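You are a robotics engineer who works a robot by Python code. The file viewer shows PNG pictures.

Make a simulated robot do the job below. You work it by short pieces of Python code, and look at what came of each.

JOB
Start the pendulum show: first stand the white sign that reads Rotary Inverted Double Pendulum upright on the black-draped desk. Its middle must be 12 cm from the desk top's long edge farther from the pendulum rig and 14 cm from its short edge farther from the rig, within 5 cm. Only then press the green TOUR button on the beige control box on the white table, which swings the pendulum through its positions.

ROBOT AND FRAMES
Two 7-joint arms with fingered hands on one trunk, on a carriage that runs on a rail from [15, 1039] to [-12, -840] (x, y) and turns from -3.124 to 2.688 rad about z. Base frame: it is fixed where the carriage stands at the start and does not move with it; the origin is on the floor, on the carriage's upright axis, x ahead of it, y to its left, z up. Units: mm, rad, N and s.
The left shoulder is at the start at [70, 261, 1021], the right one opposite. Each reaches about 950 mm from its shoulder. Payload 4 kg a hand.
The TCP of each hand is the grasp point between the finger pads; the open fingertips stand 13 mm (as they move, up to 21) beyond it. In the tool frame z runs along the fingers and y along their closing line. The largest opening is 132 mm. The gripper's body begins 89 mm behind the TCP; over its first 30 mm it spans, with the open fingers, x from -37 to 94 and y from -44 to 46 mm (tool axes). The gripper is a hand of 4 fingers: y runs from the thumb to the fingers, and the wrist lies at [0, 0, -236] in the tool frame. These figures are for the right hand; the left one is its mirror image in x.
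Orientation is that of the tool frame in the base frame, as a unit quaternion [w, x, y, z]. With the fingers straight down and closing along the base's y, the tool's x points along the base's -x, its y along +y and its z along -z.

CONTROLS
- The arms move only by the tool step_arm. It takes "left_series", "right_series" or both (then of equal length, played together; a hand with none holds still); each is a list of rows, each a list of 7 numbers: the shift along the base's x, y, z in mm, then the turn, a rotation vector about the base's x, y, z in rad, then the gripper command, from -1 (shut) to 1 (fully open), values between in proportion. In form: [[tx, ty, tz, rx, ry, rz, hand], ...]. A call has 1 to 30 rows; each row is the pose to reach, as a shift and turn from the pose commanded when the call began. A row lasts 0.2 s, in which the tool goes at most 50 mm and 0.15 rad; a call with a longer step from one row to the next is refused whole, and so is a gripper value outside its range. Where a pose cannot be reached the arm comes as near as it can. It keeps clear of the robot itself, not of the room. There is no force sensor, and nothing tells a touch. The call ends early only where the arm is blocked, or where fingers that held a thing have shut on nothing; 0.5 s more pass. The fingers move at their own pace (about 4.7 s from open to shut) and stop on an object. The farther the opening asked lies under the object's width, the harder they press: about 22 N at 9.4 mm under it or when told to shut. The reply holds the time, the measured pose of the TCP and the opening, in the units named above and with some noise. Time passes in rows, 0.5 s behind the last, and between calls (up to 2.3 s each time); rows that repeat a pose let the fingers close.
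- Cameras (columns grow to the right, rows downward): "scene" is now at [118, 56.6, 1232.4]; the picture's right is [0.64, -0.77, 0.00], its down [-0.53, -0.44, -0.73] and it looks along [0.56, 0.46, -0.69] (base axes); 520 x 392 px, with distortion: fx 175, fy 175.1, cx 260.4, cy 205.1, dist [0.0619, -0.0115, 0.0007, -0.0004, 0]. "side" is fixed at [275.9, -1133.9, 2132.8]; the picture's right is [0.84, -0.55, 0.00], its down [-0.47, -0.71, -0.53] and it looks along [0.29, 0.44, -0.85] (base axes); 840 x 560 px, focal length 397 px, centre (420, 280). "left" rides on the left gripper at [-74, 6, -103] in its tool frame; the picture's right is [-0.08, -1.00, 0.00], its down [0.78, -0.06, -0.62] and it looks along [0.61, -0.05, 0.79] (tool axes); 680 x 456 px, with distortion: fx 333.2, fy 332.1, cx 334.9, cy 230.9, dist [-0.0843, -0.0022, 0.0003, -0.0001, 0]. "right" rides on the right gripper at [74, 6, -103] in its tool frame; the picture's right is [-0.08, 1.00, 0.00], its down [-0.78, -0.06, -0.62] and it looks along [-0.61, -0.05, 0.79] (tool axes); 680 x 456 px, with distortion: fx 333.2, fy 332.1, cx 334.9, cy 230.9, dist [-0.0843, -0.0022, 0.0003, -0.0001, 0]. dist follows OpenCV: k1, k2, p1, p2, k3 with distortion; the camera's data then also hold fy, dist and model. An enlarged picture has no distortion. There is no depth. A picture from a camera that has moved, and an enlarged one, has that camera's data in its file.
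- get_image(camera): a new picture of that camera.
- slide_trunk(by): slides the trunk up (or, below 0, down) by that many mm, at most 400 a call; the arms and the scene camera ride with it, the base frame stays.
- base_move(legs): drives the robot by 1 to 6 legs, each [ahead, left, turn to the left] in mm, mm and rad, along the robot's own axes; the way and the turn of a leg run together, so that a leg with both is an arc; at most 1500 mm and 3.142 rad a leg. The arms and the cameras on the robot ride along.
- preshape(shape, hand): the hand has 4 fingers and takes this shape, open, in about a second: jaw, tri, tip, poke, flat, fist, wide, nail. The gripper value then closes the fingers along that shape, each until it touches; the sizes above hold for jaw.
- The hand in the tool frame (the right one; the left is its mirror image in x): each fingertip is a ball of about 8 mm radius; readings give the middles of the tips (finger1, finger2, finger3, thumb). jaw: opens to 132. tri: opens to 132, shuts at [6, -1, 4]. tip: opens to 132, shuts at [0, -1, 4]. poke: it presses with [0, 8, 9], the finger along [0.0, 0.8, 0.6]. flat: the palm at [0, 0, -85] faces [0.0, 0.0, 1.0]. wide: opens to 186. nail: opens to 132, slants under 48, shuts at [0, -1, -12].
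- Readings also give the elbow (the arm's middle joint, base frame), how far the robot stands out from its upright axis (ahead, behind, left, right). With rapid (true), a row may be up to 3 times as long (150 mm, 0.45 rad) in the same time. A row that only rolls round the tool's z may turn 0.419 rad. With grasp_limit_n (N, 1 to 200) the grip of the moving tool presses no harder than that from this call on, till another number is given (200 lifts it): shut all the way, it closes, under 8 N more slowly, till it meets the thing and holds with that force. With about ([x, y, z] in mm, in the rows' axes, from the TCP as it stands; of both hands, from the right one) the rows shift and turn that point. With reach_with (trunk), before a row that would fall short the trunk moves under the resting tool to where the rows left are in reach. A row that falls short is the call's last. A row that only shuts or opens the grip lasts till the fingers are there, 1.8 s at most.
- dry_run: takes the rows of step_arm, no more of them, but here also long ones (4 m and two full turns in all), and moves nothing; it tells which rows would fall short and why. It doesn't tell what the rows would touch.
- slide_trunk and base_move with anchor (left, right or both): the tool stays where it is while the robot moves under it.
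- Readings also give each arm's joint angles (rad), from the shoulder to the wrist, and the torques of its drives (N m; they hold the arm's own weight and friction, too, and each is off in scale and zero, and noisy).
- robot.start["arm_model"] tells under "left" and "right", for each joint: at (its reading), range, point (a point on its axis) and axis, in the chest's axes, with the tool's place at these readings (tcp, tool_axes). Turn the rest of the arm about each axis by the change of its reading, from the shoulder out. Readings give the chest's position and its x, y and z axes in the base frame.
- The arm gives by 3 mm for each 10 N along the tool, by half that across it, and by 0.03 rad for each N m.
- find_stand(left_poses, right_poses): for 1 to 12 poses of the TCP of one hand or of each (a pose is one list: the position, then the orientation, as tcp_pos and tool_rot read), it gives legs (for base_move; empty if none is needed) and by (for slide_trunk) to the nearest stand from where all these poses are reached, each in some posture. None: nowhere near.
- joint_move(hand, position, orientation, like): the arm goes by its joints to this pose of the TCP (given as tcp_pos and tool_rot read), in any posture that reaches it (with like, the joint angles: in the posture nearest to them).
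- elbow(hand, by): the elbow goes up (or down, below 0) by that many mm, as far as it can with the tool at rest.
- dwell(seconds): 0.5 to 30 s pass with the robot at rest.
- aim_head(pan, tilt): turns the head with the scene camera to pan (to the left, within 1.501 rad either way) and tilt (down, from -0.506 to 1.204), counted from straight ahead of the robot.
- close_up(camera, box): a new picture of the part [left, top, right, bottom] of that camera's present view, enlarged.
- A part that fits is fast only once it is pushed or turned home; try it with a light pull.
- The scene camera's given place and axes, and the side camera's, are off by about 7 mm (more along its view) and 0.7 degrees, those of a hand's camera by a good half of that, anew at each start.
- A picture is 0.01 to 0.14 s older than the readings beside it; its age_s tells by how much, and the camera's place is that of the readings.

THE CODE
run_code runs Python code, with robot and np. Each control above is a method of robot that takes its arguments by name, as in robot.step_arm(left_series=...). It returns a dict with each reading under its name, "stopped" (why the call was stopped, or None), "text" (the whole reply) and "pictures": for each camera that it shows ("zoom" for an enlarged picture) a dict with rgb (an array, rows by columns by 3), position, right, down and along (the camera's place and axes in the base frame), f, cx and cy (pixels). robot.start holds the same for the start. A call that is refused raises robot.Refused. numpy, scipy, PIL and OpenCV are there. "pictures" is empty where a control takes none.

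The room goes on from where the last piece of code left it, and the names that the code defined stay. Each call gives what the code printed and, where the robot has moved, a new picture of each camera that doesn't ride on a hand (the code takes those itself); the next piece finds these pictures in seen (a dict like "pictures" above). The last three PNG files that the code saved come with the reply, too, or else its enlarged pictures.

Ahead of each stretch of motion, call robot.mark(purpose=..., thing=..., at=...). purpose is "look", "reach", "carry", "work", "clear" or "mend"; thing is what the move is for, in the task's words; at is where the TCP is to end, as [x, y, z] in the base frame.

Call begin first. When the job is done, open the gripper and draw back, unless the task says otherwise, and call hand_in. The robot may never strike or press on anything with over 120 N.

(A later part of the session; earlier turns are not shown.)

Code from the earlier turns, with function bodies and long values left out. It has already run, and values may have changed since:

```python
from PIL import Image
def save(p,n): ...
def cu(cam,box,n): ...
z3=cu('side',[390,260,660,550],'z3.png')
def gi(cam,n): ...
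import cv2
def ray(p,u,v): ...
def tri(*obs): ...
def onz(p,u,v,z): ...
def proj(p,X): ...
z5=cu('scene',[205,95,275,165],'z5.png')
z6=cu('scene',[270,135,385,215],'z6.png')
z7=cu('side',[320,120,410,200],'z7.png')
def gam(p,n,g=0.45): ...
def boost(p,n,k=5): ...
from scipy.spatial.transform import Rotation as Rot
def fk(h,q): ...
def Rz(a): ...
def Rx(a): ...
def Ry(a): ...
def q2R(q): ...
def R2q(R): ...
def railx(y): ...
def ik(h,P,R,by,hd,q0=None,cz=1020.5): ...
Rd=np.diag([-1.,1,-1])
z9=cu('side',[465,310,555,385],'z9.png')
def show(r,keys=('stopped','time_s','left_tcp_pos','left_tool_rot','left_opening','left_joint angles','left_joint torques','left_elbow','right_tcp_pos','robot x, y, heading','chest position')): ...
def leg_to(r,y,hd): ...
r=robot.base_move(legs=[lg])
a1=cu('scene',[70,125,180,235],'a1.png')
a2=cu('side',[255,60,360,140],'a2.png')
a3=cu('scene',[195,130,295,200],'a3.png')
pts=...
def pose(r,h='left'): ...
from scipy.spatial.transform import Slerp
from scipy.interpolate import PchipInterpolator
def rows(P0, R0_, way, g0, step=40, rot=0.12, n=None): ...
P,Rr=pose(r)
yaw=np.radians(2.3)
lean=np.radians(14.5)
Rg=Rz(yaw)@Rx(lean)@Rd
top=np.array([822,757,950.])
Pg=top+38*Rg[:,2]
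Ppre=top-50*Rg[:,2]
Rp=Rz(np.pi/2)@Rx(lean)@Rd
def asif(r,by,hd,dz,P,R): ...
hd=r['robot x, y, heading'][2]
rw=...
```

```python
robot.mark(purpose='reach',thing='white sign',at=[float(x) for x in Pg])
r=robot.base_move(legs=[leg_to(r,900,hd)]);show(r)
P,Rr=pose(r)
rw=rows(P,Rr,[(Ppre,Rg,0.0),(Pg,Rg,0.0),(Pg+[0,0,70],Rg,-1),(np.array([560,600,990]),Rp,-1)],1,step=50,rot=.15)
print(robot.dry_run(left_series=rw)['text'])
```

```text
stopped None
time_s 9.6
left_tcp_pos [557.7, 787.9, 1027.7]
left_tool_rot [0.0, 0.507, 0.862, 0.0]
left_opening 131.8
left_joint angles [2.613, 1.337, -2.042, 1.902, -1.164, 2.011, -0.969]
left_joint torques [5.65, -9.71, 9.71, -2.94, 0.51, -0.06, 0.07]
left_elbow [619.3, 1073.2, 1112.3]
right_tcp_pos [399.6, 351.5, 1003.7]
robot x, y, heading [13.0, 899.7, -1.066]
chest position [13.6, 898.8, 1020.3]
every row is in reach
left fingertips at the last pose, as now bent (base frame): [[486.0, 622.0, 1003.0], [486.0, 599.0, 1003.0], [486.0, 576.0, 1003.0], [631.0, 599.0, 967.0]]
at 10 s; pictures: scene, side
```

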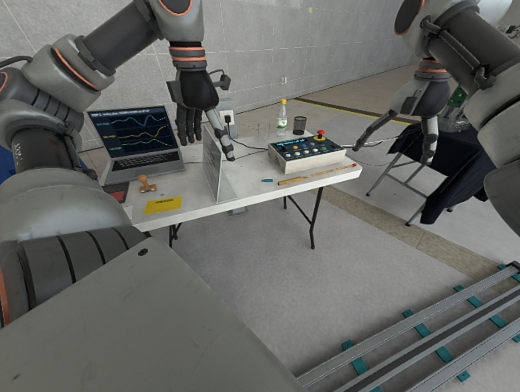

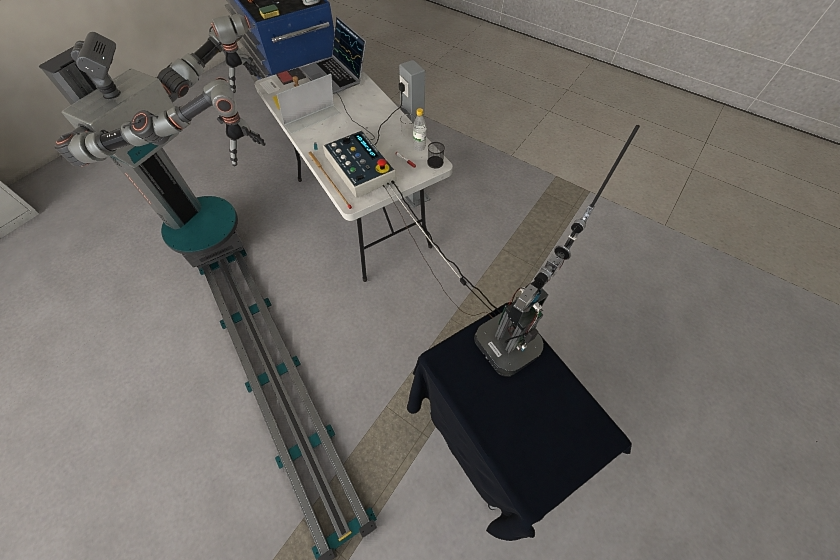

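```python
S2=seen['scene']
b1=cu('scene',[175,115,265,210],'b1.png')
```

```text
b1.png (392, 520, 3) {'position': array([ 119.9,  822.6, 1232.4]), 'right': array([-0.361, -0.933,  0.   ]), 'down': array([-0.642,  0.249, -0.725]), 'along': array([ 0.676, -0.262, -0.689]), 'f': 731.2, 'cx': 426.1, 'cy': 370.9, 'age_s': 0.019}
at 12 s; pictures: b1.png
```

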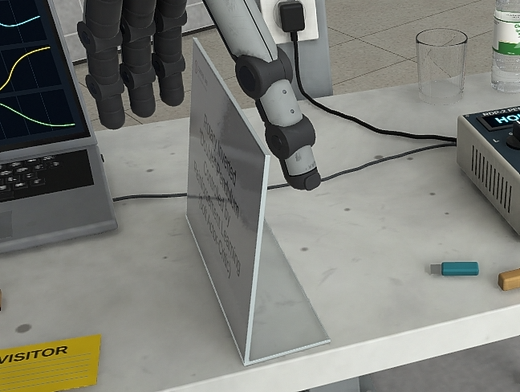

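```python
new={'TR':(194,38),'TL':(268,156),'BL':(247,364),'FL':(329,341),'BR':(187,216)}
C={}
for k,v in new.items():
    o=pts[k]+[(b1,*v)];C[k]=tri(*o)[0];print(k,tri(*o),tri(*[x for x in o if x[0] is not a2]))
H=cv2.getPerspectiveTransform(np.float32([new['TR'],new['TL'],new['BL'],new['BR']]),np.float32([[0,0],[600,0],[600,424],[0,424]]))
Image.fromarray(cv2.warpPerspective(b1['rgb'],H,(600,424),flags=cv2.INTER_CUBIC)).save('w.png')
```

```text
TR (array([970.254, 761.123, 951.339]), [4.6, 2.7, 6.2, 0.5]) (array([969.222, 759.826, 949.773]), [2.9, 1.9, 1.8])
TL (array([669.442, 746.694, 954.48 ]), [5.2, 4.9, 1.9]) (array([667.664, 745.011, 952.922]), [3.0, 3.0])
BL (array([666.269, 798.389, 748.404]), [6.1, 6.1, 1.3]) (array([666.749, 797.15 , 744.772]), [3.0, 3.0])
FL (array([670.03 , 713.843, 747.837]), [4.7, 2.7, 6.3, 1.2]) (array([671.255, 713.261, 744.605]), [2.4, 0.5, 2.8])
BR (array([967.048, 814.452, 744.788]), [6.3, 1.0, 6.9, 0.7]) (array([969.48 , 814.168, 741.31 ]), [3.9, 1.6, 2.3])
at 12 s; pictures: w.png
```

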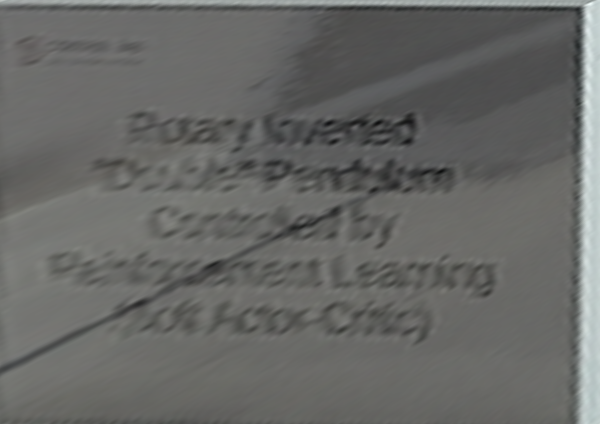

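```python
yaw=np.radians(2.9);lean=np.radians(14.5)
Rg=Rz(yaw)@Rx(lean)@Rd
top=np.array([819,753,951.]);Pg=top+38*Rg[:,2];Ppre=top-45*Rg[:,2]
robot.mark(purpose='reach',thing='white sign',at=[float(x) for x in Pg])
mid=np.array([760,742,1022.]);Rm=Slerp([0,1],Rot.from_matrix([Rr,Rg]))(0.8).as_matrix()
rw=rows(P,Rr,[(mid,Rm,-0.15),(Ppre,Rg,-0.15)],-0.15)
t=robot.dry_run(left_series=rw)['text'];print(t)
if t.startswith('every'):
    r=robot.step_arm(left_series=rw);show(r)
    L1=gi('left','L1.png')
    c1=cu('scene',[160,80,280,210],'c1.png')
    c2=cu('side',[250,20,370,130],'c2.png')
```

```text
every row is in reach
left fingertips at the last pose, as now bent (base frame): [[838.0, 814.0, 1008.0], [815.0, 813.0, 1008.0], [792.0, 812.0, 1008.0], [822.0, 668.0, 971.0]]
stopped None
time_s 14.8
left_tcp_pos [818.5, 741.7, 994.5]
left_tool_rot [-0.005, -0.026, 0.992, 0.126]
left_opening 55.2
left_joint angles [2.283, 0.963, -2.271, 0.813, -1.408, 1.963, -0.759]
left_joint torques [11.34, -8.56, 8.06, -2.77, 0.39, 0.17, 0.07]
left_elbow [623.3, 941.0, 1158.9]
right_tcp_pos [399.5, 351.0, 1003.3]
robot x, y, heading [13.0, 900.0, -1.066]
chest position [13.6, 898.4, 1020.8]
L1.png (456, 680, 3) {'position': array([ 892.5,  726.5, 1095.7]), 'right': array([ 0.128, -0.96 , -0.251]), 'down': array([-0.772, -0.255,  0.582]), 'along': array([-0.623,  0.119, -0.773]), 'f': 333.2, 'cx': 334.9, 'cy': 230.9, 'fy': 332.1, 'dist': array([-0.084, -0.002,  0.   , -0.   ,  0.   ]), 'model': 'radial', 'age_s': 0.03}
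c1.png (392, 520, 3) {'position': array([ 119.9,  822.6, 1232.9]), 'right': array([-0.361, -0.933,  0.   ]), 'down': array([-0.642,  0.249, -0.725]), 'along': array([ 0.676, -0.262, -0.689]), 'f': 541.0, 'cx': 381.9, 'cy': 376.5, 'age_s': 0.032}
c2.png (560, 840, 3) {'position': array([  275.9, -1133.9,  2132.8]), 'right': array([ 0.837, -0.547,  0.   ]), 'down': array([-0.466, -0.712, -0.526]), 'along': array([ 0.288,  0.44 , -0.851]), 'f': 2022.0, 'cx': 980.0, 'cy': 1323.6, 'age_s': 0.04}
at 15 s; pictures: scene, side, L1.png, c1.png, c2.png
```

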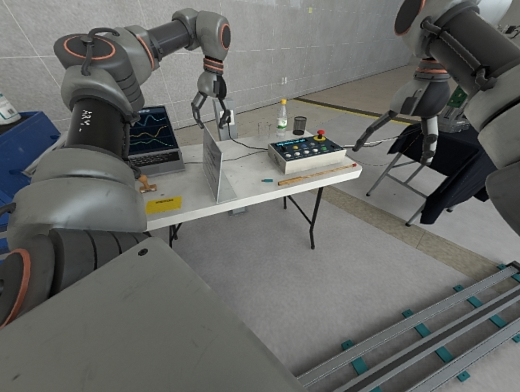

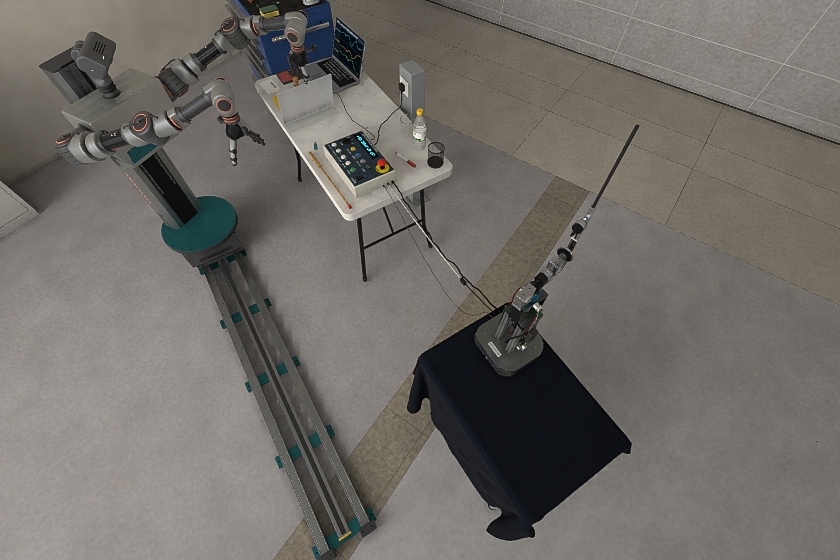

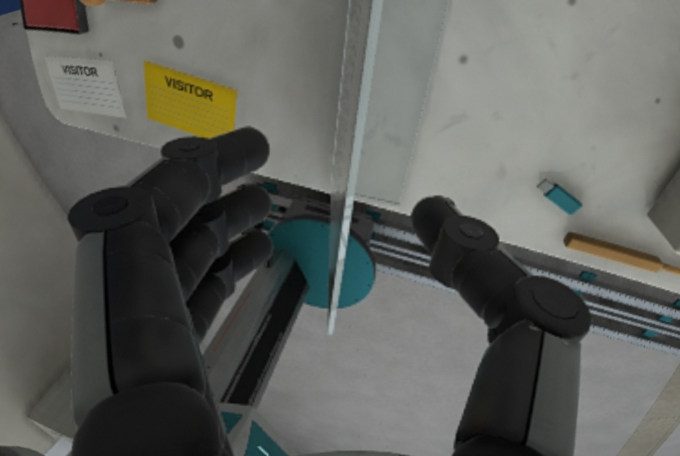

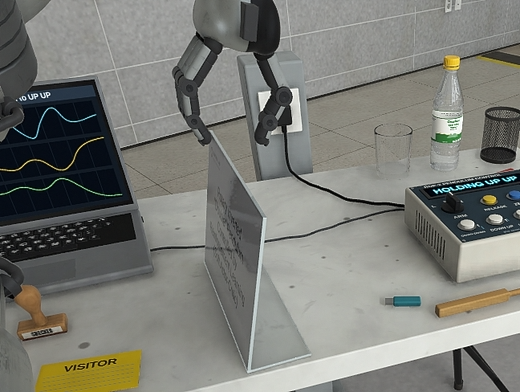

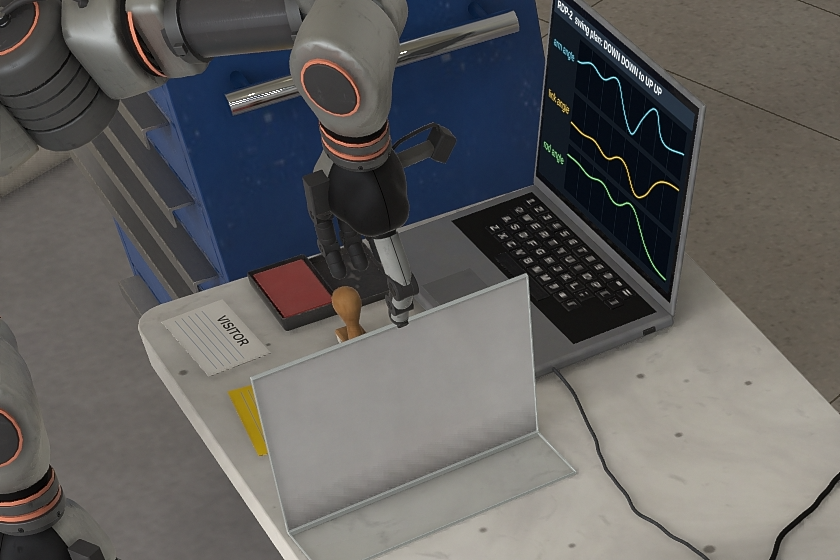

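```python
P,Rr=pose(r);print(r['left_fingertips'])
for uv in [(331,333),(348,210),(377,2)]:
    X=onz(L1,*uv,951);print(X,Rr.T@(X-P))
for uv in [(330,195),(349,2),(402,205),(444,2)]:
    X=onz(L1,*uv,744);print(X,Rr.T@(X-P))
print(tri((L1,331,333),(b1,268,156),(z5,157,142)))
for f in r['left_fingertips']: print(proj(L1,P+Rr@f),proj(c1,P+Rr@f),proj(c2,P+Rr@f))
```

```text
[[-22.8, 36.0, 5.0], [-0.1, 35.7, 5.3], [22.9, 35.6, 5.1], [0.0, -37.2, 4.1]]
[680.815 739.038 951.   ] [137.486  -6.529  43.72 ]
[792.104 743.656 951.   ] [26.11  -7.659 43.04 ]
[886.922 747.27  951.   ] [-68.766  -8.934  42.381]
[664.059 794.339 744.   ] [150.601  -3.981 258.218]
[875.127 802.556 744.   ] [-60.604  -6.651 256.794]
[675.674 704.209 744.   ] [143.763 -91.714 235.533]
[888.693 718.928 744.   ] [-69.735 -88.195 235.7  ]
(array([671.709, 743.503, 949.683]), [5.7, 4.2, 5.2])
[240.592 148.04 ] [202.178 127.963] [389.349 268.097]
[246.695 202.095] [206.036 134.366] [368.524 276.452]
[251.287 247.089] [209.966 140.694] [347.094 284.406]
[431.718 216.153] [266.232 140.051] [406.986 328.005]
at 15 s; pictures: none, as the robot has not moved
```

```python
Rg=Rz(np.radians(2.4))@Rx(lean)@Rd
top=P+Rr@np.array([-3.5,-5.7,43]);Pg=top+50*Rg[:,2];print(top,Pg)
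robot.mark(purpose='reach',thing='white sign',at=[float(x) for x in Pg])
rw=rows(P,Rr,[(Pg,Rg,-0.6)],-0.15,step=20)
rw+=[rw[-1][:6]+[-1]]
r=robot.step_arm(left_series=rw);show(r);print(r['left_fingertips'])
L2=gi('left','L2.png')
c1=cu('scene',[160,80,280,210],'c1.png')
```

```text
[821.574 747.105 951.429] [821.05  759.613 903.022]
stopped None
time_s 18.8
left_tcp_pos [819.9, 757.7, 900.9]
left_tool_rot [-0.002, -0.021, 0.992, 0.127]
left_opening 0.0
left_joint angles [2.196, 1.1, -2.262, 1.0, -1.44, 1.817, -0.675]
left_joint torques [10.73, -9.01, 10.68, -2.5, 0.54, 0.21, 0.03]
left_elbow [637.0, 972.1, 1118.6]
right_tcp_pos [399.5, 351.0, 1003.3]
robot x, y, heading [13.0, 900.0, -1.066]
chest position [13.7, 898.4, 1020.8]
[[-22.6, 7.4, 5.1], [0.0, 6.8, 5.4], [23.5, 6.8, 4.8], [0.2, -9.4, 3.2]]
L2.png (456, 680, 3) {'position': array([ 893.5,  742.2, 1002.9]), 'right': array([ 0.117, -0.961, -0.252]), 'down': array([-0.776, -0.247,  0.58 ]), 'along': array([-0.62 ,  0.127, -0.774]), 'f': 333.2, 'cx': 334.9, 'cy': 230.9, 'fy': 332.1, 'dist': array([-0.084, -0.002,  0.   , -0.   ,  0.   ]), 'model': 'radial', 'age_s': 0.043}
c1.png (392, 520, 3) {'position': array([ 120.1,  822.6, 1232.9]), 'right': array([-0.361, -0.933,  0.   ]), 'down': array([-0.642,  0.249, -0.725]), 'along': array([ 0.676, -0.262, -0.689]), 'f': 541.0, 'cx': 381.9, 'cy': 376.5, 'age_s': 0.019}
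at 19 s; pictures: scene, side, L2.png, c1.png
```

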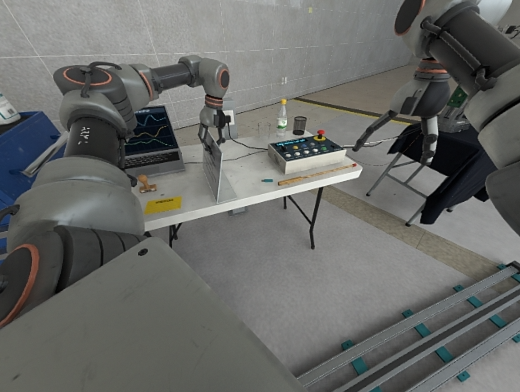

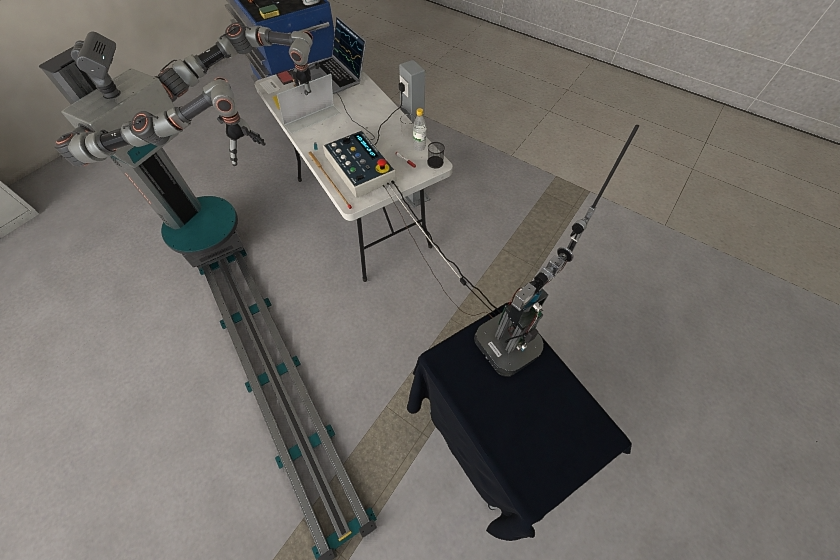

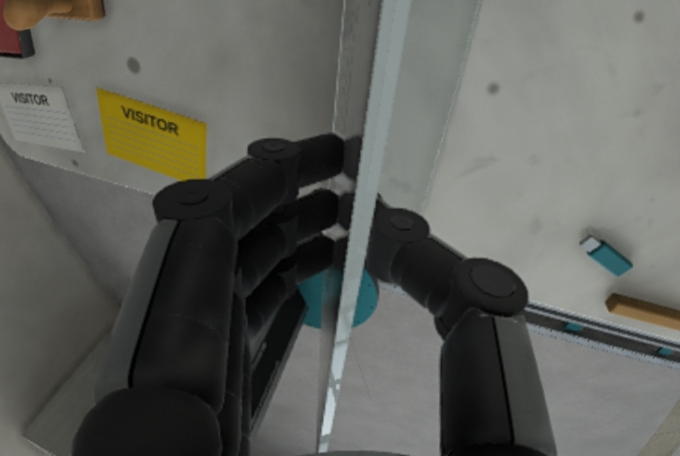

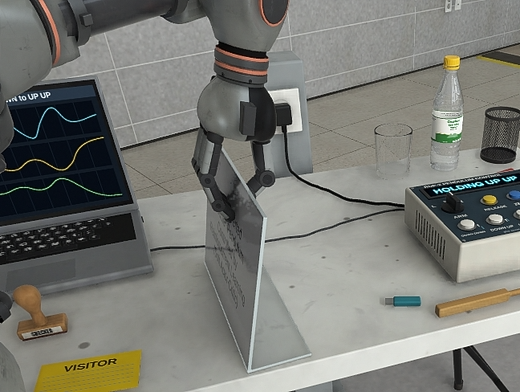

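```python
rG=r;PG,RG=pose(r)
robot.mark(purpose='carry',thing='white sign',at=[690,-1175,900])
rw=rows(PG,RG,[(PG+[-5,-5,70],RG,-1)],-1,step=20)
r=robot.step_arm(left_series=rw);show(r);print(r['left_fingertips'])
L3=gi('left','L3.png')
c3=cu('scene',[160,80,280,210],'c3.png')
c4=cu('side',[250,20,370,130],'c4.png')
```

```text
stopped None
time_s 20.7
left_tcp_pos [817.5, 753.7, 971.7]
left_tool_rot [-0.002, -0.021, 0.992, 0.126]
left_opening 0.0
left_joint angles [2.272, 1.033, -2.229, 0.908, -1.456, 1.946, -0.728]
left_joint torques [11.27, -9.74, 10.22, -2.35, 0.49, 0.45, 0.08]
left_elbow [632.2, 962.0, 1143.1]
right_tcp_pos [400.9, 350.8, 1003.4]
robot x, y, heading [13.0, 900.0, -1.066]
chest position [14.0, 898.3, 1020.8]
[[-22.6, 7.4, 5.1], [0.0, 6.8, 5.4], [23.5, 6.8, 4.8], [-0.7, -8.5, 3.3]]
L3.png (456, 680, 3) {'position': array([ 890.6,  737.6, 1072.3]), 'right': array([ 0.117, -0.961, -0.249]), 'down': array([-0.775, -0.245,  0.582]), 'along': array([-0.621,  0.124, -0.774]), 'f': 333.2, 'cx': 334.9, 'cy': 230.9, 'fy': 332.1, 'dist': array([-0.084, -0.002,  0.   , -0.   ,  0.   ]), 'model': 'radial', 'age_s': 0.018}
c3.png (392, 520, 3) {'position': array([ 120.5,  822.4, 1232.9]), 'right': array([-0.361, -0.933,  0.   ]), 'down': array([-0.642,  0.249, -0.725]), 'along': array([ 0.676, -0.262, -0.689]), 'f': 541.0, 'cx': 381.9, 'cy': 376.5, 'age_s': 0.024}
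c4.png (560, 840, 3) {'position': array([  275.9, -1133.9,  2132.8]), 'right': array([ 0.837, -0.547,  0.   ]), 'down': array([-0.466, -0.712, -0.526]), 'along': array([ 0.288,  0.44 , -0.851]), 'f': 2022.0, 'cx': 980.0, 'cy': 1323.6, 'age_s': 0.039}
at 22 s; pictures: scene, side, L3.png, c3.png, c4.png
```

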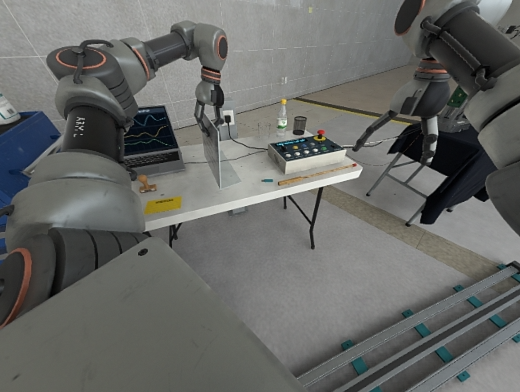

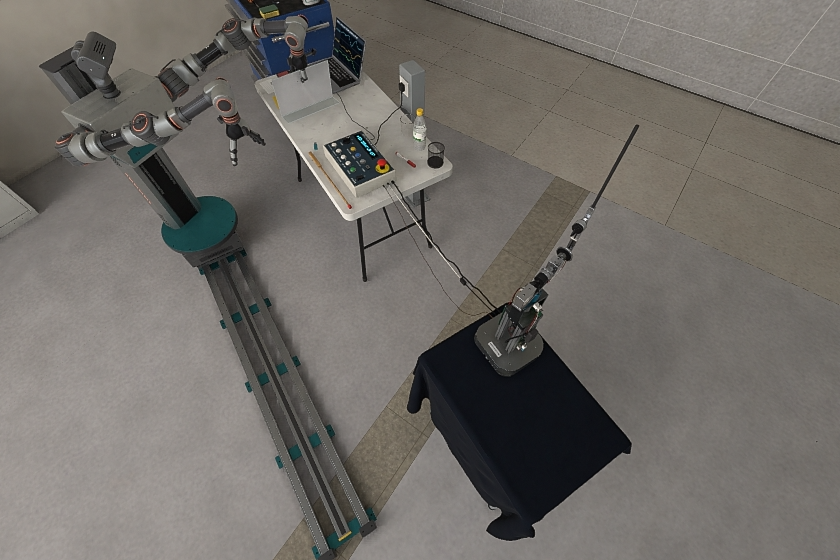

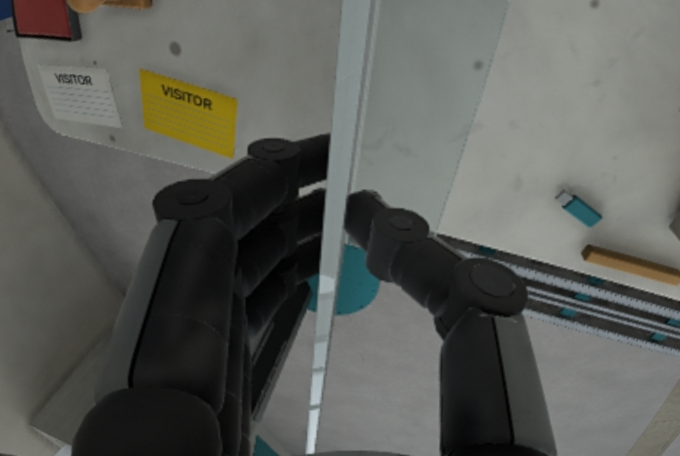

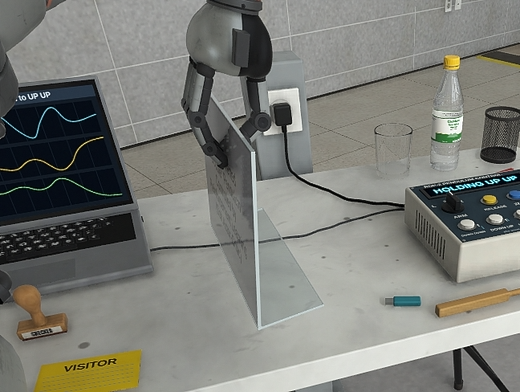

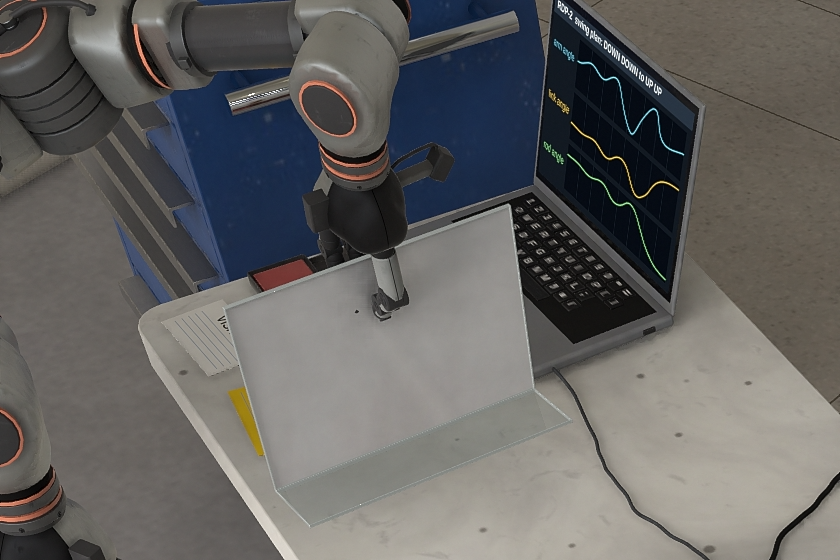

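```python
for k,a,b,a0,b0 in [('TL',(252,149),(224,307),(264,218),(251,378)),('BL',(260,328),(277,491),(250,372),(288,532)),('FL',(323,306),(311,526),(311,355),(323,576))]:
    print(k,tri((c3,*a),(c4,*b)),tri((c1,*a0),(c2,*b0)))
d1=cu('scene',[360,80,520,240],'d1.png');gam(d1,'d1.png',0.55)
d2=cu('side',[395,290,645,550],'d2.png');gam(d2,'d2.png',0.5)
```

```text
TL (array([ 667.322,  747.661, 1031.033]), [1.5, 1.5]) (array([669.73 , 747.169, 957.907]), [2.5, 2.5])
BL (array([663.787, 774.217, 820.073]), [2.6, 2.6]) (array([665.062, 798.258, 754.281]), [3.8, 3.8])
FL (array([668.009, 691.674, 828.549]), [2.5, 2.5]) (array([668.334, 714.592, 753.519]), [2.8, 2.8])
d1.png (392, 520, 3) {'position': array([ 120.4,  822.5, 1232.9]), 'right': array([-0.361, -0.933,  0.   ]), 'down': array([-0.642,  0.249, -0.725]), 'along': array([ 0.676, -0.262, -0.689]), 'f': 443.8, 'cx': -133.8, 'cy': 304.9, 'age_s': 0.022}
d2.png (560, 840, 3) {'position': array([  275.9, -1133.9,  2132.8]), 'right': array([ 0.837, -0.547,  0.   ]), 'down': array([-0.466, -0.712, -0.526]), 'along': array([ 0.288,  0.44 , -0.851]), 'f': 855.5, 'cx': 204.6, 'cy': -21.5, 'age_s': 0.03}
at 23 s; pictures: d1.png, d2.png
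```

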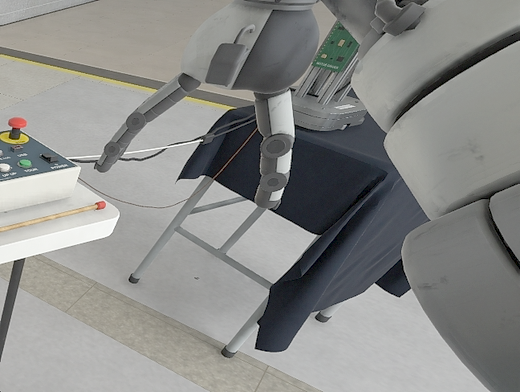

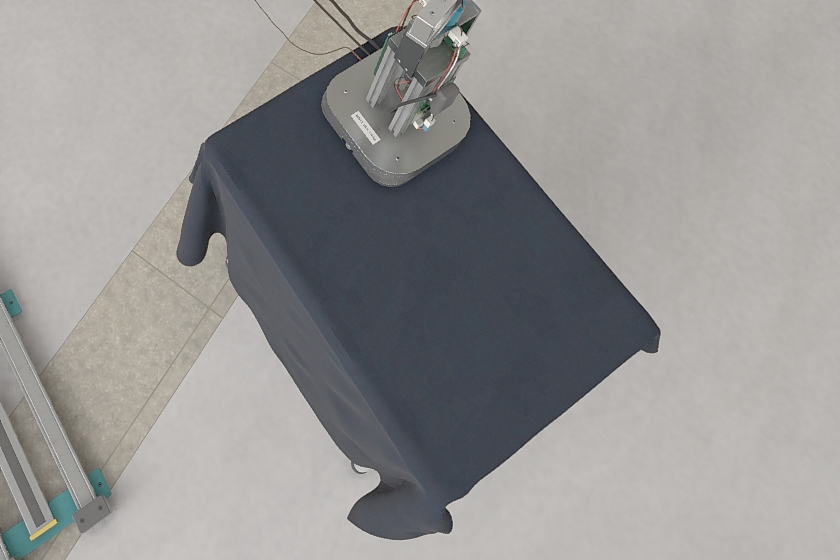

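```python
print(tri((d1,389,170),(d2,207,140)),tri((d1,235,109),(d2,392,27)))
P,Rr=pose(r)
for h in (-1.066,-1.2,-1.3):
    w=[(np.array([565,600,985]),Rp,-1)]+[(*asif(r,-840,h,0,p,Rp),-1) for p in ([690,-1170,950],[690,-1170,870],[715,-1170,1000])]
    print(h,robot.dry_run(left_series=rows(P,Rr,w,-1,step=50,rot=.15))['text'].split('\n')[0],ik('left',[715,-1170,1000],Rp,-840,h,q0=r['left_joint angles']))
```

```text
(array([ 580.563, -685.368,  739.528]), [8.1, 8.1]) (array([ 984.004, -689.512,  744.103]), [6.3, 6.3])
-1.066 every row is in reach (array([ 2.014,  0.683, -2.083,  0.46 , -1.03 ,  1.952,  0.848]), 0.0, array([ 574.515, -919.553, 1137.996]))
-1.2 every row is in reach (array([ 2.179,  0.939, -2.189,  0.707, -1.058,  1.919,  0.944]), 0.0, array([ 598.181, -900.848, 1143.027]))
-1.3 every row is in reach (array([ 2.313,  1.11 , -2.226,  0.817, -1.15 ,  1.948,  0.991]), 0.0, array([ 609.636, -897.152, 1133.478]))
at 23 s; pictures: scene, side
```

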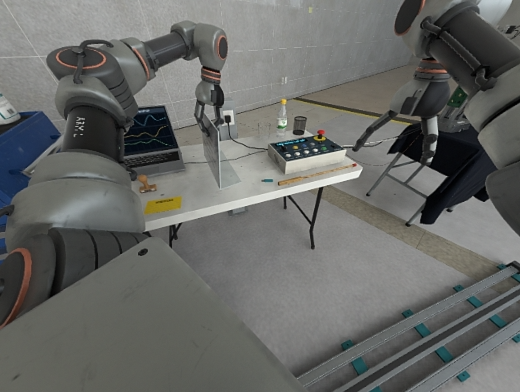

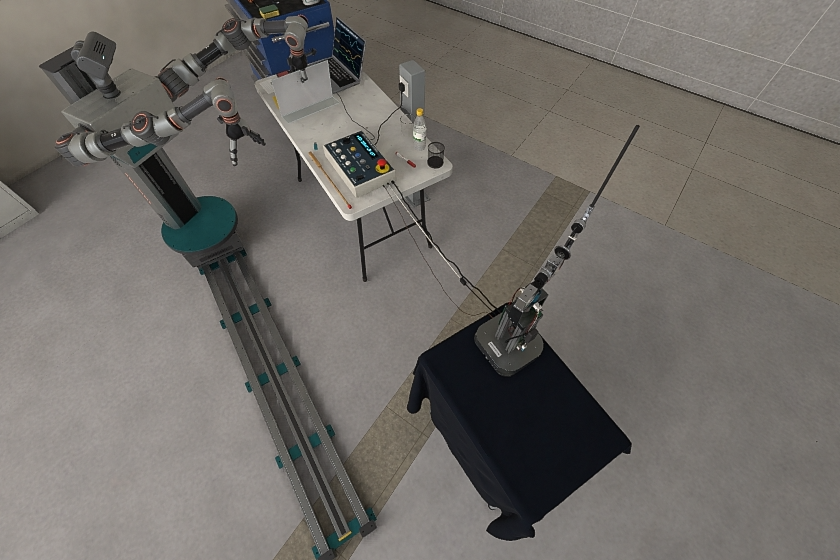

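```python
robot.mark(purpose='carry',thing='white sign',at=[690,-1175,900])
rw=rows(P,Rr,[([580,635,980],Rp,-1)],-1,step=30,rot=.11)
t=robot.dry_run(left_series=rw)['text'];print(t)
assert t.startswith('every')
r=robot.step_arm(left_series=rw);show(r)
L4=gi('left','L4.png')
e1=cu('scene',[170,60,400,260],'e1.png')
```

```text
every row is in reach
left fingertips at the last pose, as now bent (base frame): [[571.0, 658.0, 978.0], [570.0, 635.0, 978.0], [570.0, 612.0, 978.0], [586.0, 634.0, 976.0]]
stopped None
time_s 26.3
left_tcp_pos [578.2, 634.6, 980.4]
left_tool_rot [-0.091, -0.7, 0.702, 0.091]
left_opening 0.0
left_joint angles [2.295, 1.03, -2.147, 1.489, -0.974, 1.7, 1.459]
left_joint torques [11.5, -6.83, 12.86, -3.72, 1.08, 0.23, 0.02]
left_elbow [625.0, 963.1, 1149.8]
right_tcp_pos [400.8, 350.8, 1003.4]
robot x, y, heading [13.0, 900.0, -1.066]
chest position [12.6, 897.6, 1021.1]
L4.png (456, 680, 3) {'position': array([ 598.5,  709.6, 1080. ]), 'right': array([ 0.965,  0.074, -0.253]), 'down': array([ 0.213, -0.785,  0.582]), 'along': array([-0.156, -0.615, -0.773]), 'f': 333.2, 'cx': 334.9, 'cy': 230.9, 'fy': 332.1, 'dist': array([-0.084, -0.002,  0.   , -0.   ,  0.   ]), 'model': 'radial', 'age_s': 0.033}
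e1.png (392, 520, 3) {'position': array([ 120.3,  822.4, 1233. ]), 'right': array([-0.361, -0.933,  0.   ]), 'down': array([-0.642,  0.249, -0.725]), 'along': array([ 0.676, -0.262, -0.689]), 'f': 352.1, 'cx': 213.4, 'cy': 282.0, 'age_s': 0.042}
at 27 s; pictures: scene, side, L4.png, e1.png
```

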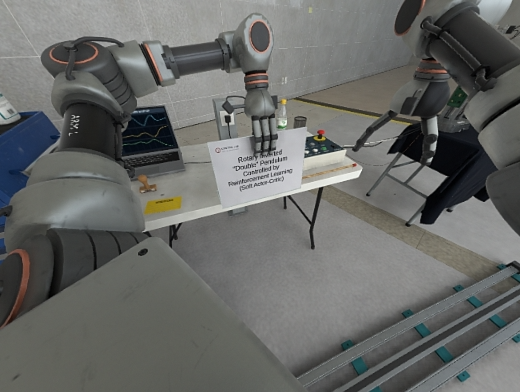

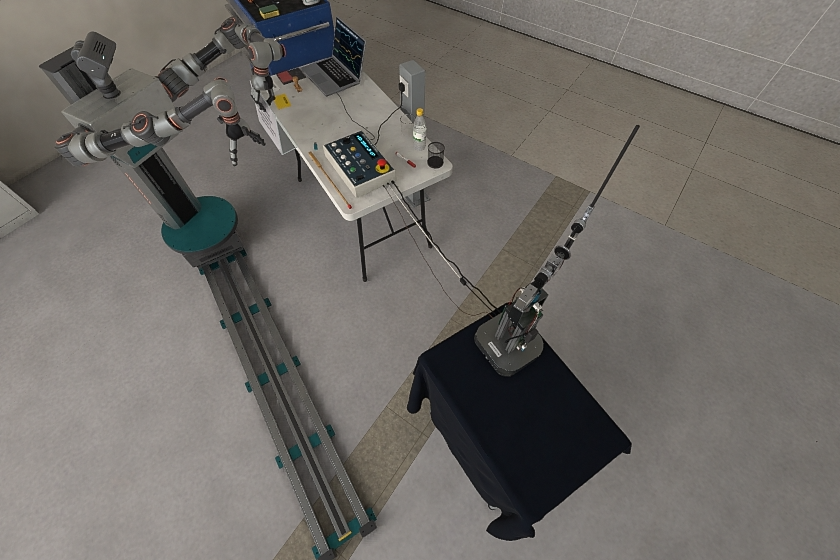

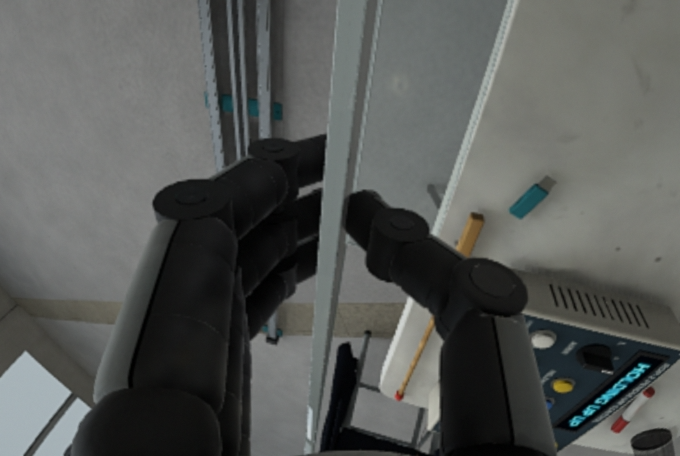

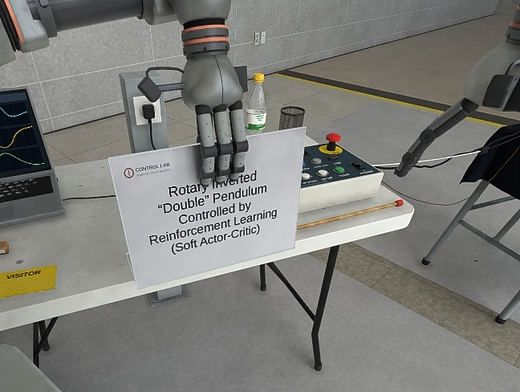

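```python
R1=gi('right','R1.png')
print(proj(R1,[298,-1426,1003]),proj(R1,[298,-1426,0]))
```

```text
R1.png (456, 680, 3) {'position': array([ 368.2,  419.5, 1107.8]), 'right': array([ 0.909,  0.417, -0.001]), 'down': array([ 0.329, -0.715,  0.617]), 'along': array([ 0.256, -0.561, -0.787]), 'f': 333.2, 'cx': 334.9, 'cy': 230.9, 'fy': 332.1, 'dist': array([-0.084, -0.002,  0.   , -0.   ,  0.   ]), 'model': 'radial', 'age_s': 0.051}
[122.867 543.421] [191.796 336.148]
at 27 s; pictures: R1.png
```

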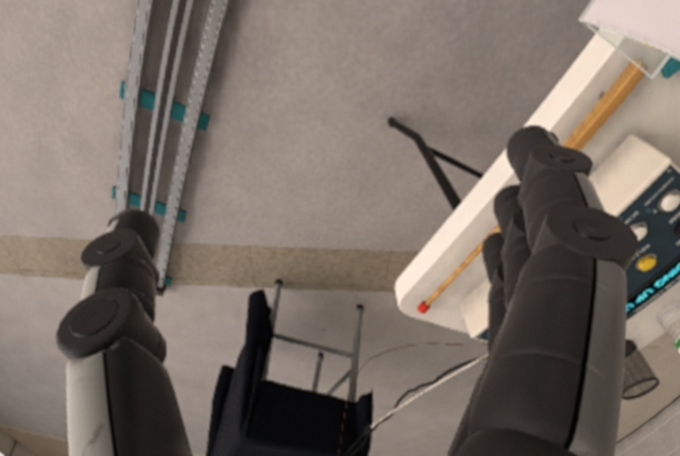

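```python
robot.mark(purpose='carry',thing='white sign',at=[690,-1175,900])
l1=leg_to(r,35,-1.133);l2=leg_to({'robot x, y, heading':[railx(35),35,-1.133]},-830,-1.2)
r=robot.base_move(legs=[l1,l2]);show(r);print(r['text'][-200:])
L5=gi('left','L5.png')
e2=cu('scene',[170,40,430,260],'e2.png');gam(e2,'e2.png',.5)
e3=cu('side',[395,290,645,550],'e3.png');gam(e3,'e3.png',0.5)
```

```text
stopped None
time_s 36.0
left_tcp_pos [503.3, -1186.8, 979.8]
left_tool_rot [-0.082, -0.642, 0.756, 0.097]
left_opening 0.0
left_joint angles [2.293, 1.031, -2.147, 1.491, -0.974, 1.698, 1.461]
left_joint torques [11.11, -7.03, 12.78, -3.2, 1.1, 0.04, 0.08]
left_elbow [601.4, -872.0, 1152.6]
right_tcp_pos [282.8, -1439.1, 1004.0]
robot x, y, heading [-14.4, -840.2, -1.228]
chest position [-11.3, -836.7, 1021.8]
ands out: [716.0, 1995.0, 853.0, 336.0]
chest position: [-11.3, -836.7, 1021.8]
chest axes: [[0.3408, -0.9401, 0.0001], [0.9401, 0.3408, -0.0003], [0.0002, 0.0002, 1.0]]
head pan, tilt: [0.695, 0.759]
L5.png (456, 680, 3) {'position': array([  533.8, -1116.8,  1081.4]), 'right': array([ 0.964, -0.08 , -0.253]), 'down': array([ 0.085, -0.809,  0.581]), 'along': array([-0.251, -0.582, -0.774]), 'f': 333.2, 'cx': 334.9, 'cy': 230.9, 'fy': 332.1, 'dist': array([-0.084, -0.002,  0.   , -0.   ,  0.   ]), 'model': 'radial', 'age_s': 0.019}
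e2.png (392, 520, 3) {'position': array([  81.7, -929.4, 1233. ]), 'right': array([-0.504, -0.864,  0.   ]), 'down': array([-0.595,  0.347, -0.725]), 'along': array([ 0.626, -0.366, -0.689]), 'f': 322.5, 'cx': 192.3, 'cy': 291.4, 'age_s': 0.028}
e3.png (560, 840, 3) {'position': array([  275.9, -1133.9,  2132.8]), 'right': array([ 0.837, -0.547,  0.   ]), 'down': array([-0.466, -0.712, -0.526]), 'along': array([ 0.288,  0.44 , -0.851]), 'f': 855.5, 'cx': 204.6, 'cy': -21.5, 'age_s': 0.036}
at 36 s; pictures: scene, side, L5.png, e2.png, e3.png
```

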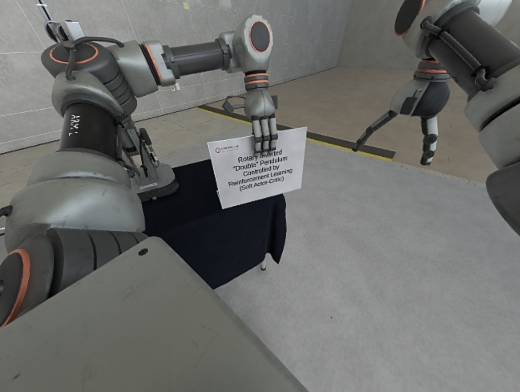

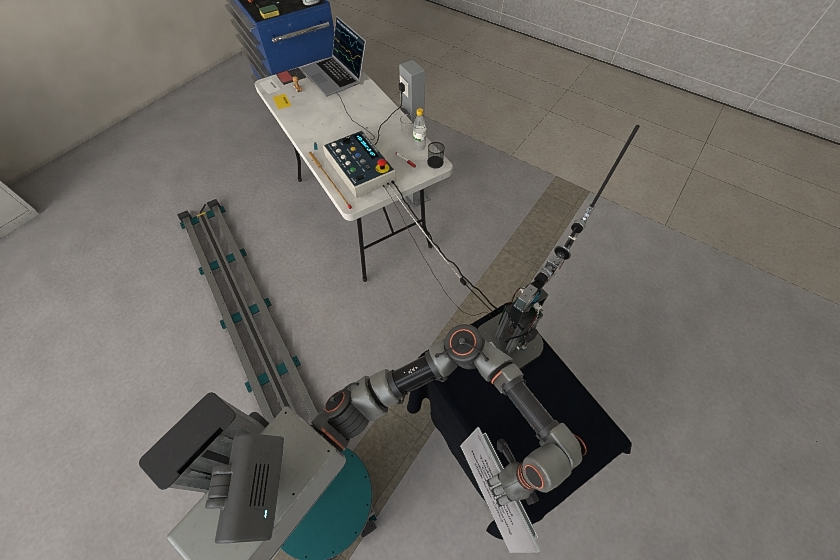

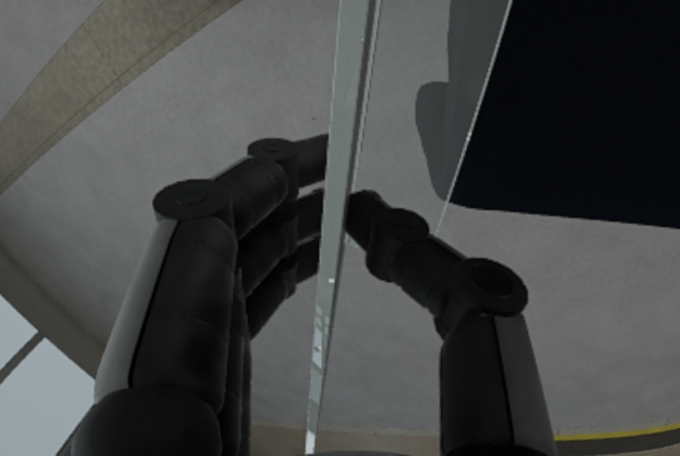

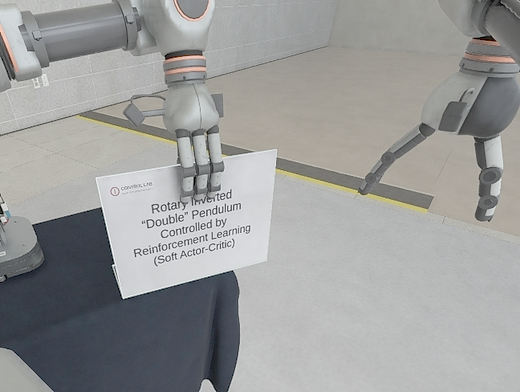

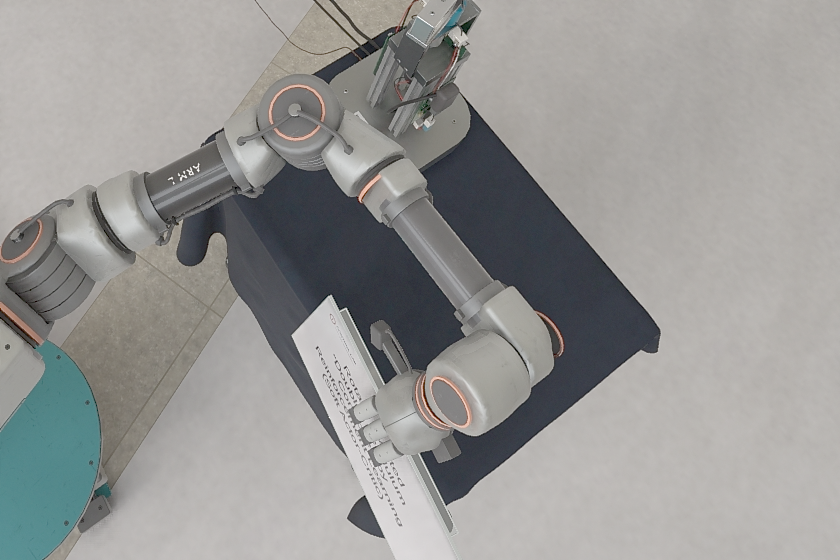

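```python
P,Rr=pose(r);SD=seen['side'];SC=seen['scene']
sg={}
for k,a,b in [('T+',(e2,96,177),(e3,331,295)),('B+',(e2,123,299),(e3,293,337)),('T-',(e2,277,149),(SD,539.5,551.5)),('B-',(e2,268,260),(SD,510,553))]:
    X,e=tri(a,b);sg[k]=X;print(k,X,e,Rr.T@(X-P))
for z in (720,740,760):
    print(z,'far long edge scene',onz(e2,36,224,z),onz(e2,100,208,z),'side',onz(d2,500,137,z),onz(d2,640,305,z))
    print('  short edge hand',onz(L5,500,211,z),onz(L5,675,228,z),'side',onz(d2,480,483,z),onz(d2,630,357,z))
f1=cu('scene',[125,140,215,210],'f1.png');gam(f1,'f1.png',.5)
f2=cu('side',[465,310,555,385],'f2.png');gam(f2,'f2.png',.6)
f3=cu('scene',[135,150,315,295],'f3.png');boost(f3,'f3.png',5)
```

```text
T+ [  526.278 -1033.48   1038.682] [0.1, 0.1] [-155.05    16.922  -56.349]
B+ [  494.545 -1029.04    827.944] [1.1, 1.1] [-154.169   -5.183  155.66 ]
T- [  477.551 -1323.104  1039.192] [2.3, 2.3] [138.641  18.195 -56.715]
B- [  445.444 -1318.579   834.367] [1.2, 1.2] [139.496  -2.05  149.668]
720 far long edge scene [1031.491 -948.312  720.   ] [ 1027.399 -1142.663   720.   ] side [1006.83  -956.171  720.   ] [  996.266 -1281.848   720.   ]
  short edge hand [  623.494 -1337.428   720.   ] [  824.74  -1341.173   720.   ] side [  619.928 -1323.629   720.   ] [  925.349 -1325.577   720.   ]
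740 far long edge scene [ 994.463 -947.575  740.   ] [  990.53  -1134.349   740.   ] side [ 996.483 -958.687  740.   ] [  986.068 -1279.753   740.   ]
  short edge hand [  618.53  -1325.219   740.   ] [  808.639 -1328.756   740.   ] side [  615.058 -1320.943   740.   ] [  916.155 -1322.864   740.   ]
760 far long edge scene [ 957.434 -946.838  760.   ] [  953.661 -1126.035   760.   ] side [ 986.135 -961.203  760.   ] [  975.87  -1277.659   760.   ]
  short edge hand [  613.566 -1313.009   760.   ] [  792.538 -1316.339   760.   ] side [  610.188 -1318.258   760.   ] [  906.961 -1320.15    760.   ]
f1.png (392, 520, 3) {'position': array([  81.7, -929.4, 1233. ]), 'right': array([-0.504, -0.864,  0.   ]), 'down': array([-0.595,  0.347, -0.725]), 'along': array([ 0.626, -0.366, -0.689]), 'f': 991.1, 'cx': 758.3, 'cy': 364.0, 'age_s': 0.028}
f2.png (560, 840, 3) {'position': array([  275.9, -1133.9,  2132.8]), 'right': array([ 0.837, -0.547,  0.   ]), 'down': array([-0.466, -0.712, -0.526]), 'along': array([ 0.288,  0.44 , -0.851]), 'f': 2965.7, 'cx': -252.0, 'cy': -224.0, 'age_s': 0.036}
f3.png (392, 520, 3) {'position': array([  81.7, -929.4, 1233. ]), 'right': array([-0.504, -0.864,  0.   ]), 'down': array([-0.595,  0.347, -0.725]), 'along': array([ 0.626, -0.366, -0.689]), 'f': 479.6, 'cx': 352.6, 'cy': 149.7, 'age_s': 0.028}
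at 36 s; pictures: f1.png, f2.png, f3.png
```

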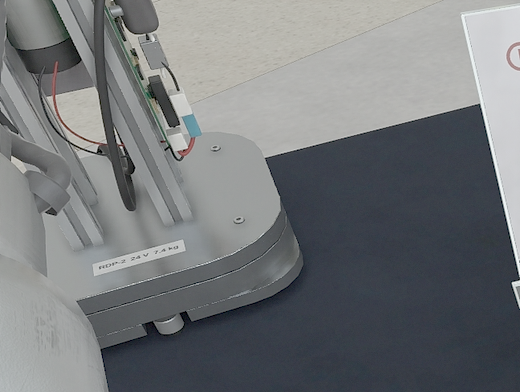

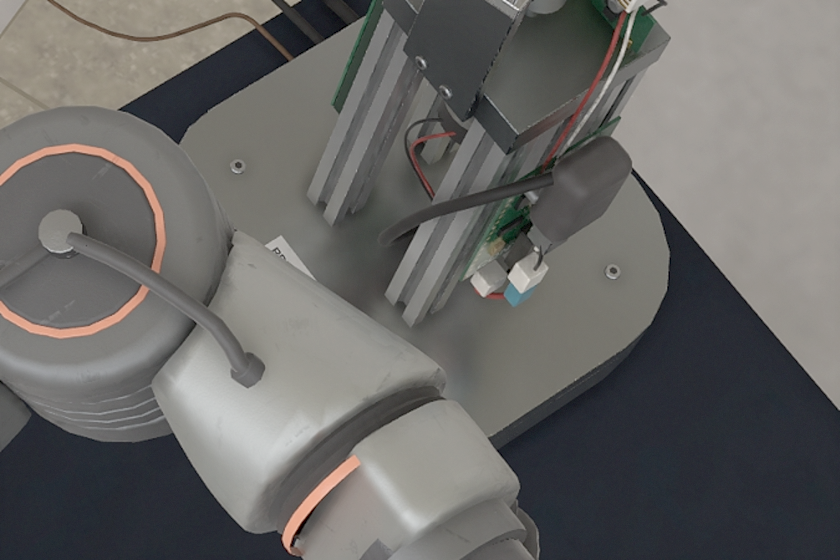

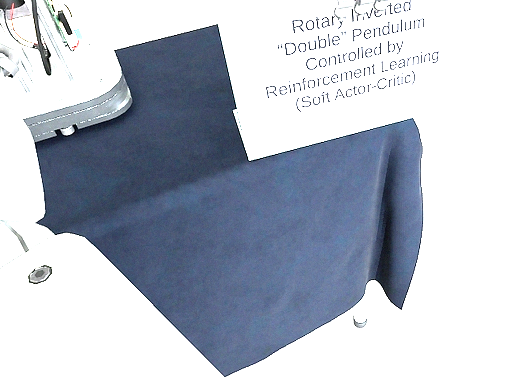

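```python
print([onz(z3,*q,742) for q in [(232,197),(285,285),(348,376),(420,483)]])
print([onz(f3,*q,742) for q in [(90,220),(170,193),(243,164)]])
print(tri((f1,239,219),(z9,418,398)),tri((f1,215,148),(z9,613,270)))
g1=cu('side',[470,455,560,515],'g1.png');g2=cu('scene',[230,110,300,165],'g2.png')
for p,n in ((g1,'g1.png'),(g2,'g2.png')):
    im=(255*(p['rgb']/255.)**.6).astype(np.uint8)
    for f in r['left_fingertips'][:3]:
        X=P+Rr@f;u=proj(p,X);rad=8*p['f']/((X-p['position'])@p['along']);cv2.circle(im,tuple(int(round(x)) for x in u),int(rad),(255,0,0),1)
    Image.fromarray(im).save(n)
boost(L5,'L5b.png',6)
```

```text
[array([ 577.084, -724.252,  742.   ]), array([ 565.304, -911.497,  742.   ]), array([  565.998, -1090.679,   742.   ]), array([  563.99 , -1274.826,   742.   ])]
[array([ 585.012, -831.812,  742.   ]), array([ 579.272, -933.027,  742.   ]), array([  581.767, -1038.609,   742.   ])]
(array([ 799.932, -902.929,  804.759]), [0.1, 0.1]) (array([ 920.614, -903.779,  801.478]), [0.3, 0.3])
g1.png (560, 840, 3) {'position': array([  275.9, -1133.9,  2132.8]), 'right': array([ 0.837, -0.547,  0.   ]), 'down': array([-0.466, -0.712, -0.526]), 'along': array([ 0.288,  0.44 , -0.851]), 'f': 3707.1, 'cx': -466.7, 'cy': -1633.3, 'age_s': 0.036}
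g2.png (392, 520, 3) {'position': array([  81.7, -929.4, 1233. ]), 'right': array([-0.504, -0.864,  0.   ]), 'down': array([-0.595,  0.347, -0.725]), 'along': array([ 0.626, -0.366, -0.689]), 'f': 1276.0, 'cx': 226.5, 'cy': 682.2, 'age_s': 0.028}
at 36 s; pictures: g1.png, g2.png, L5b.png
```

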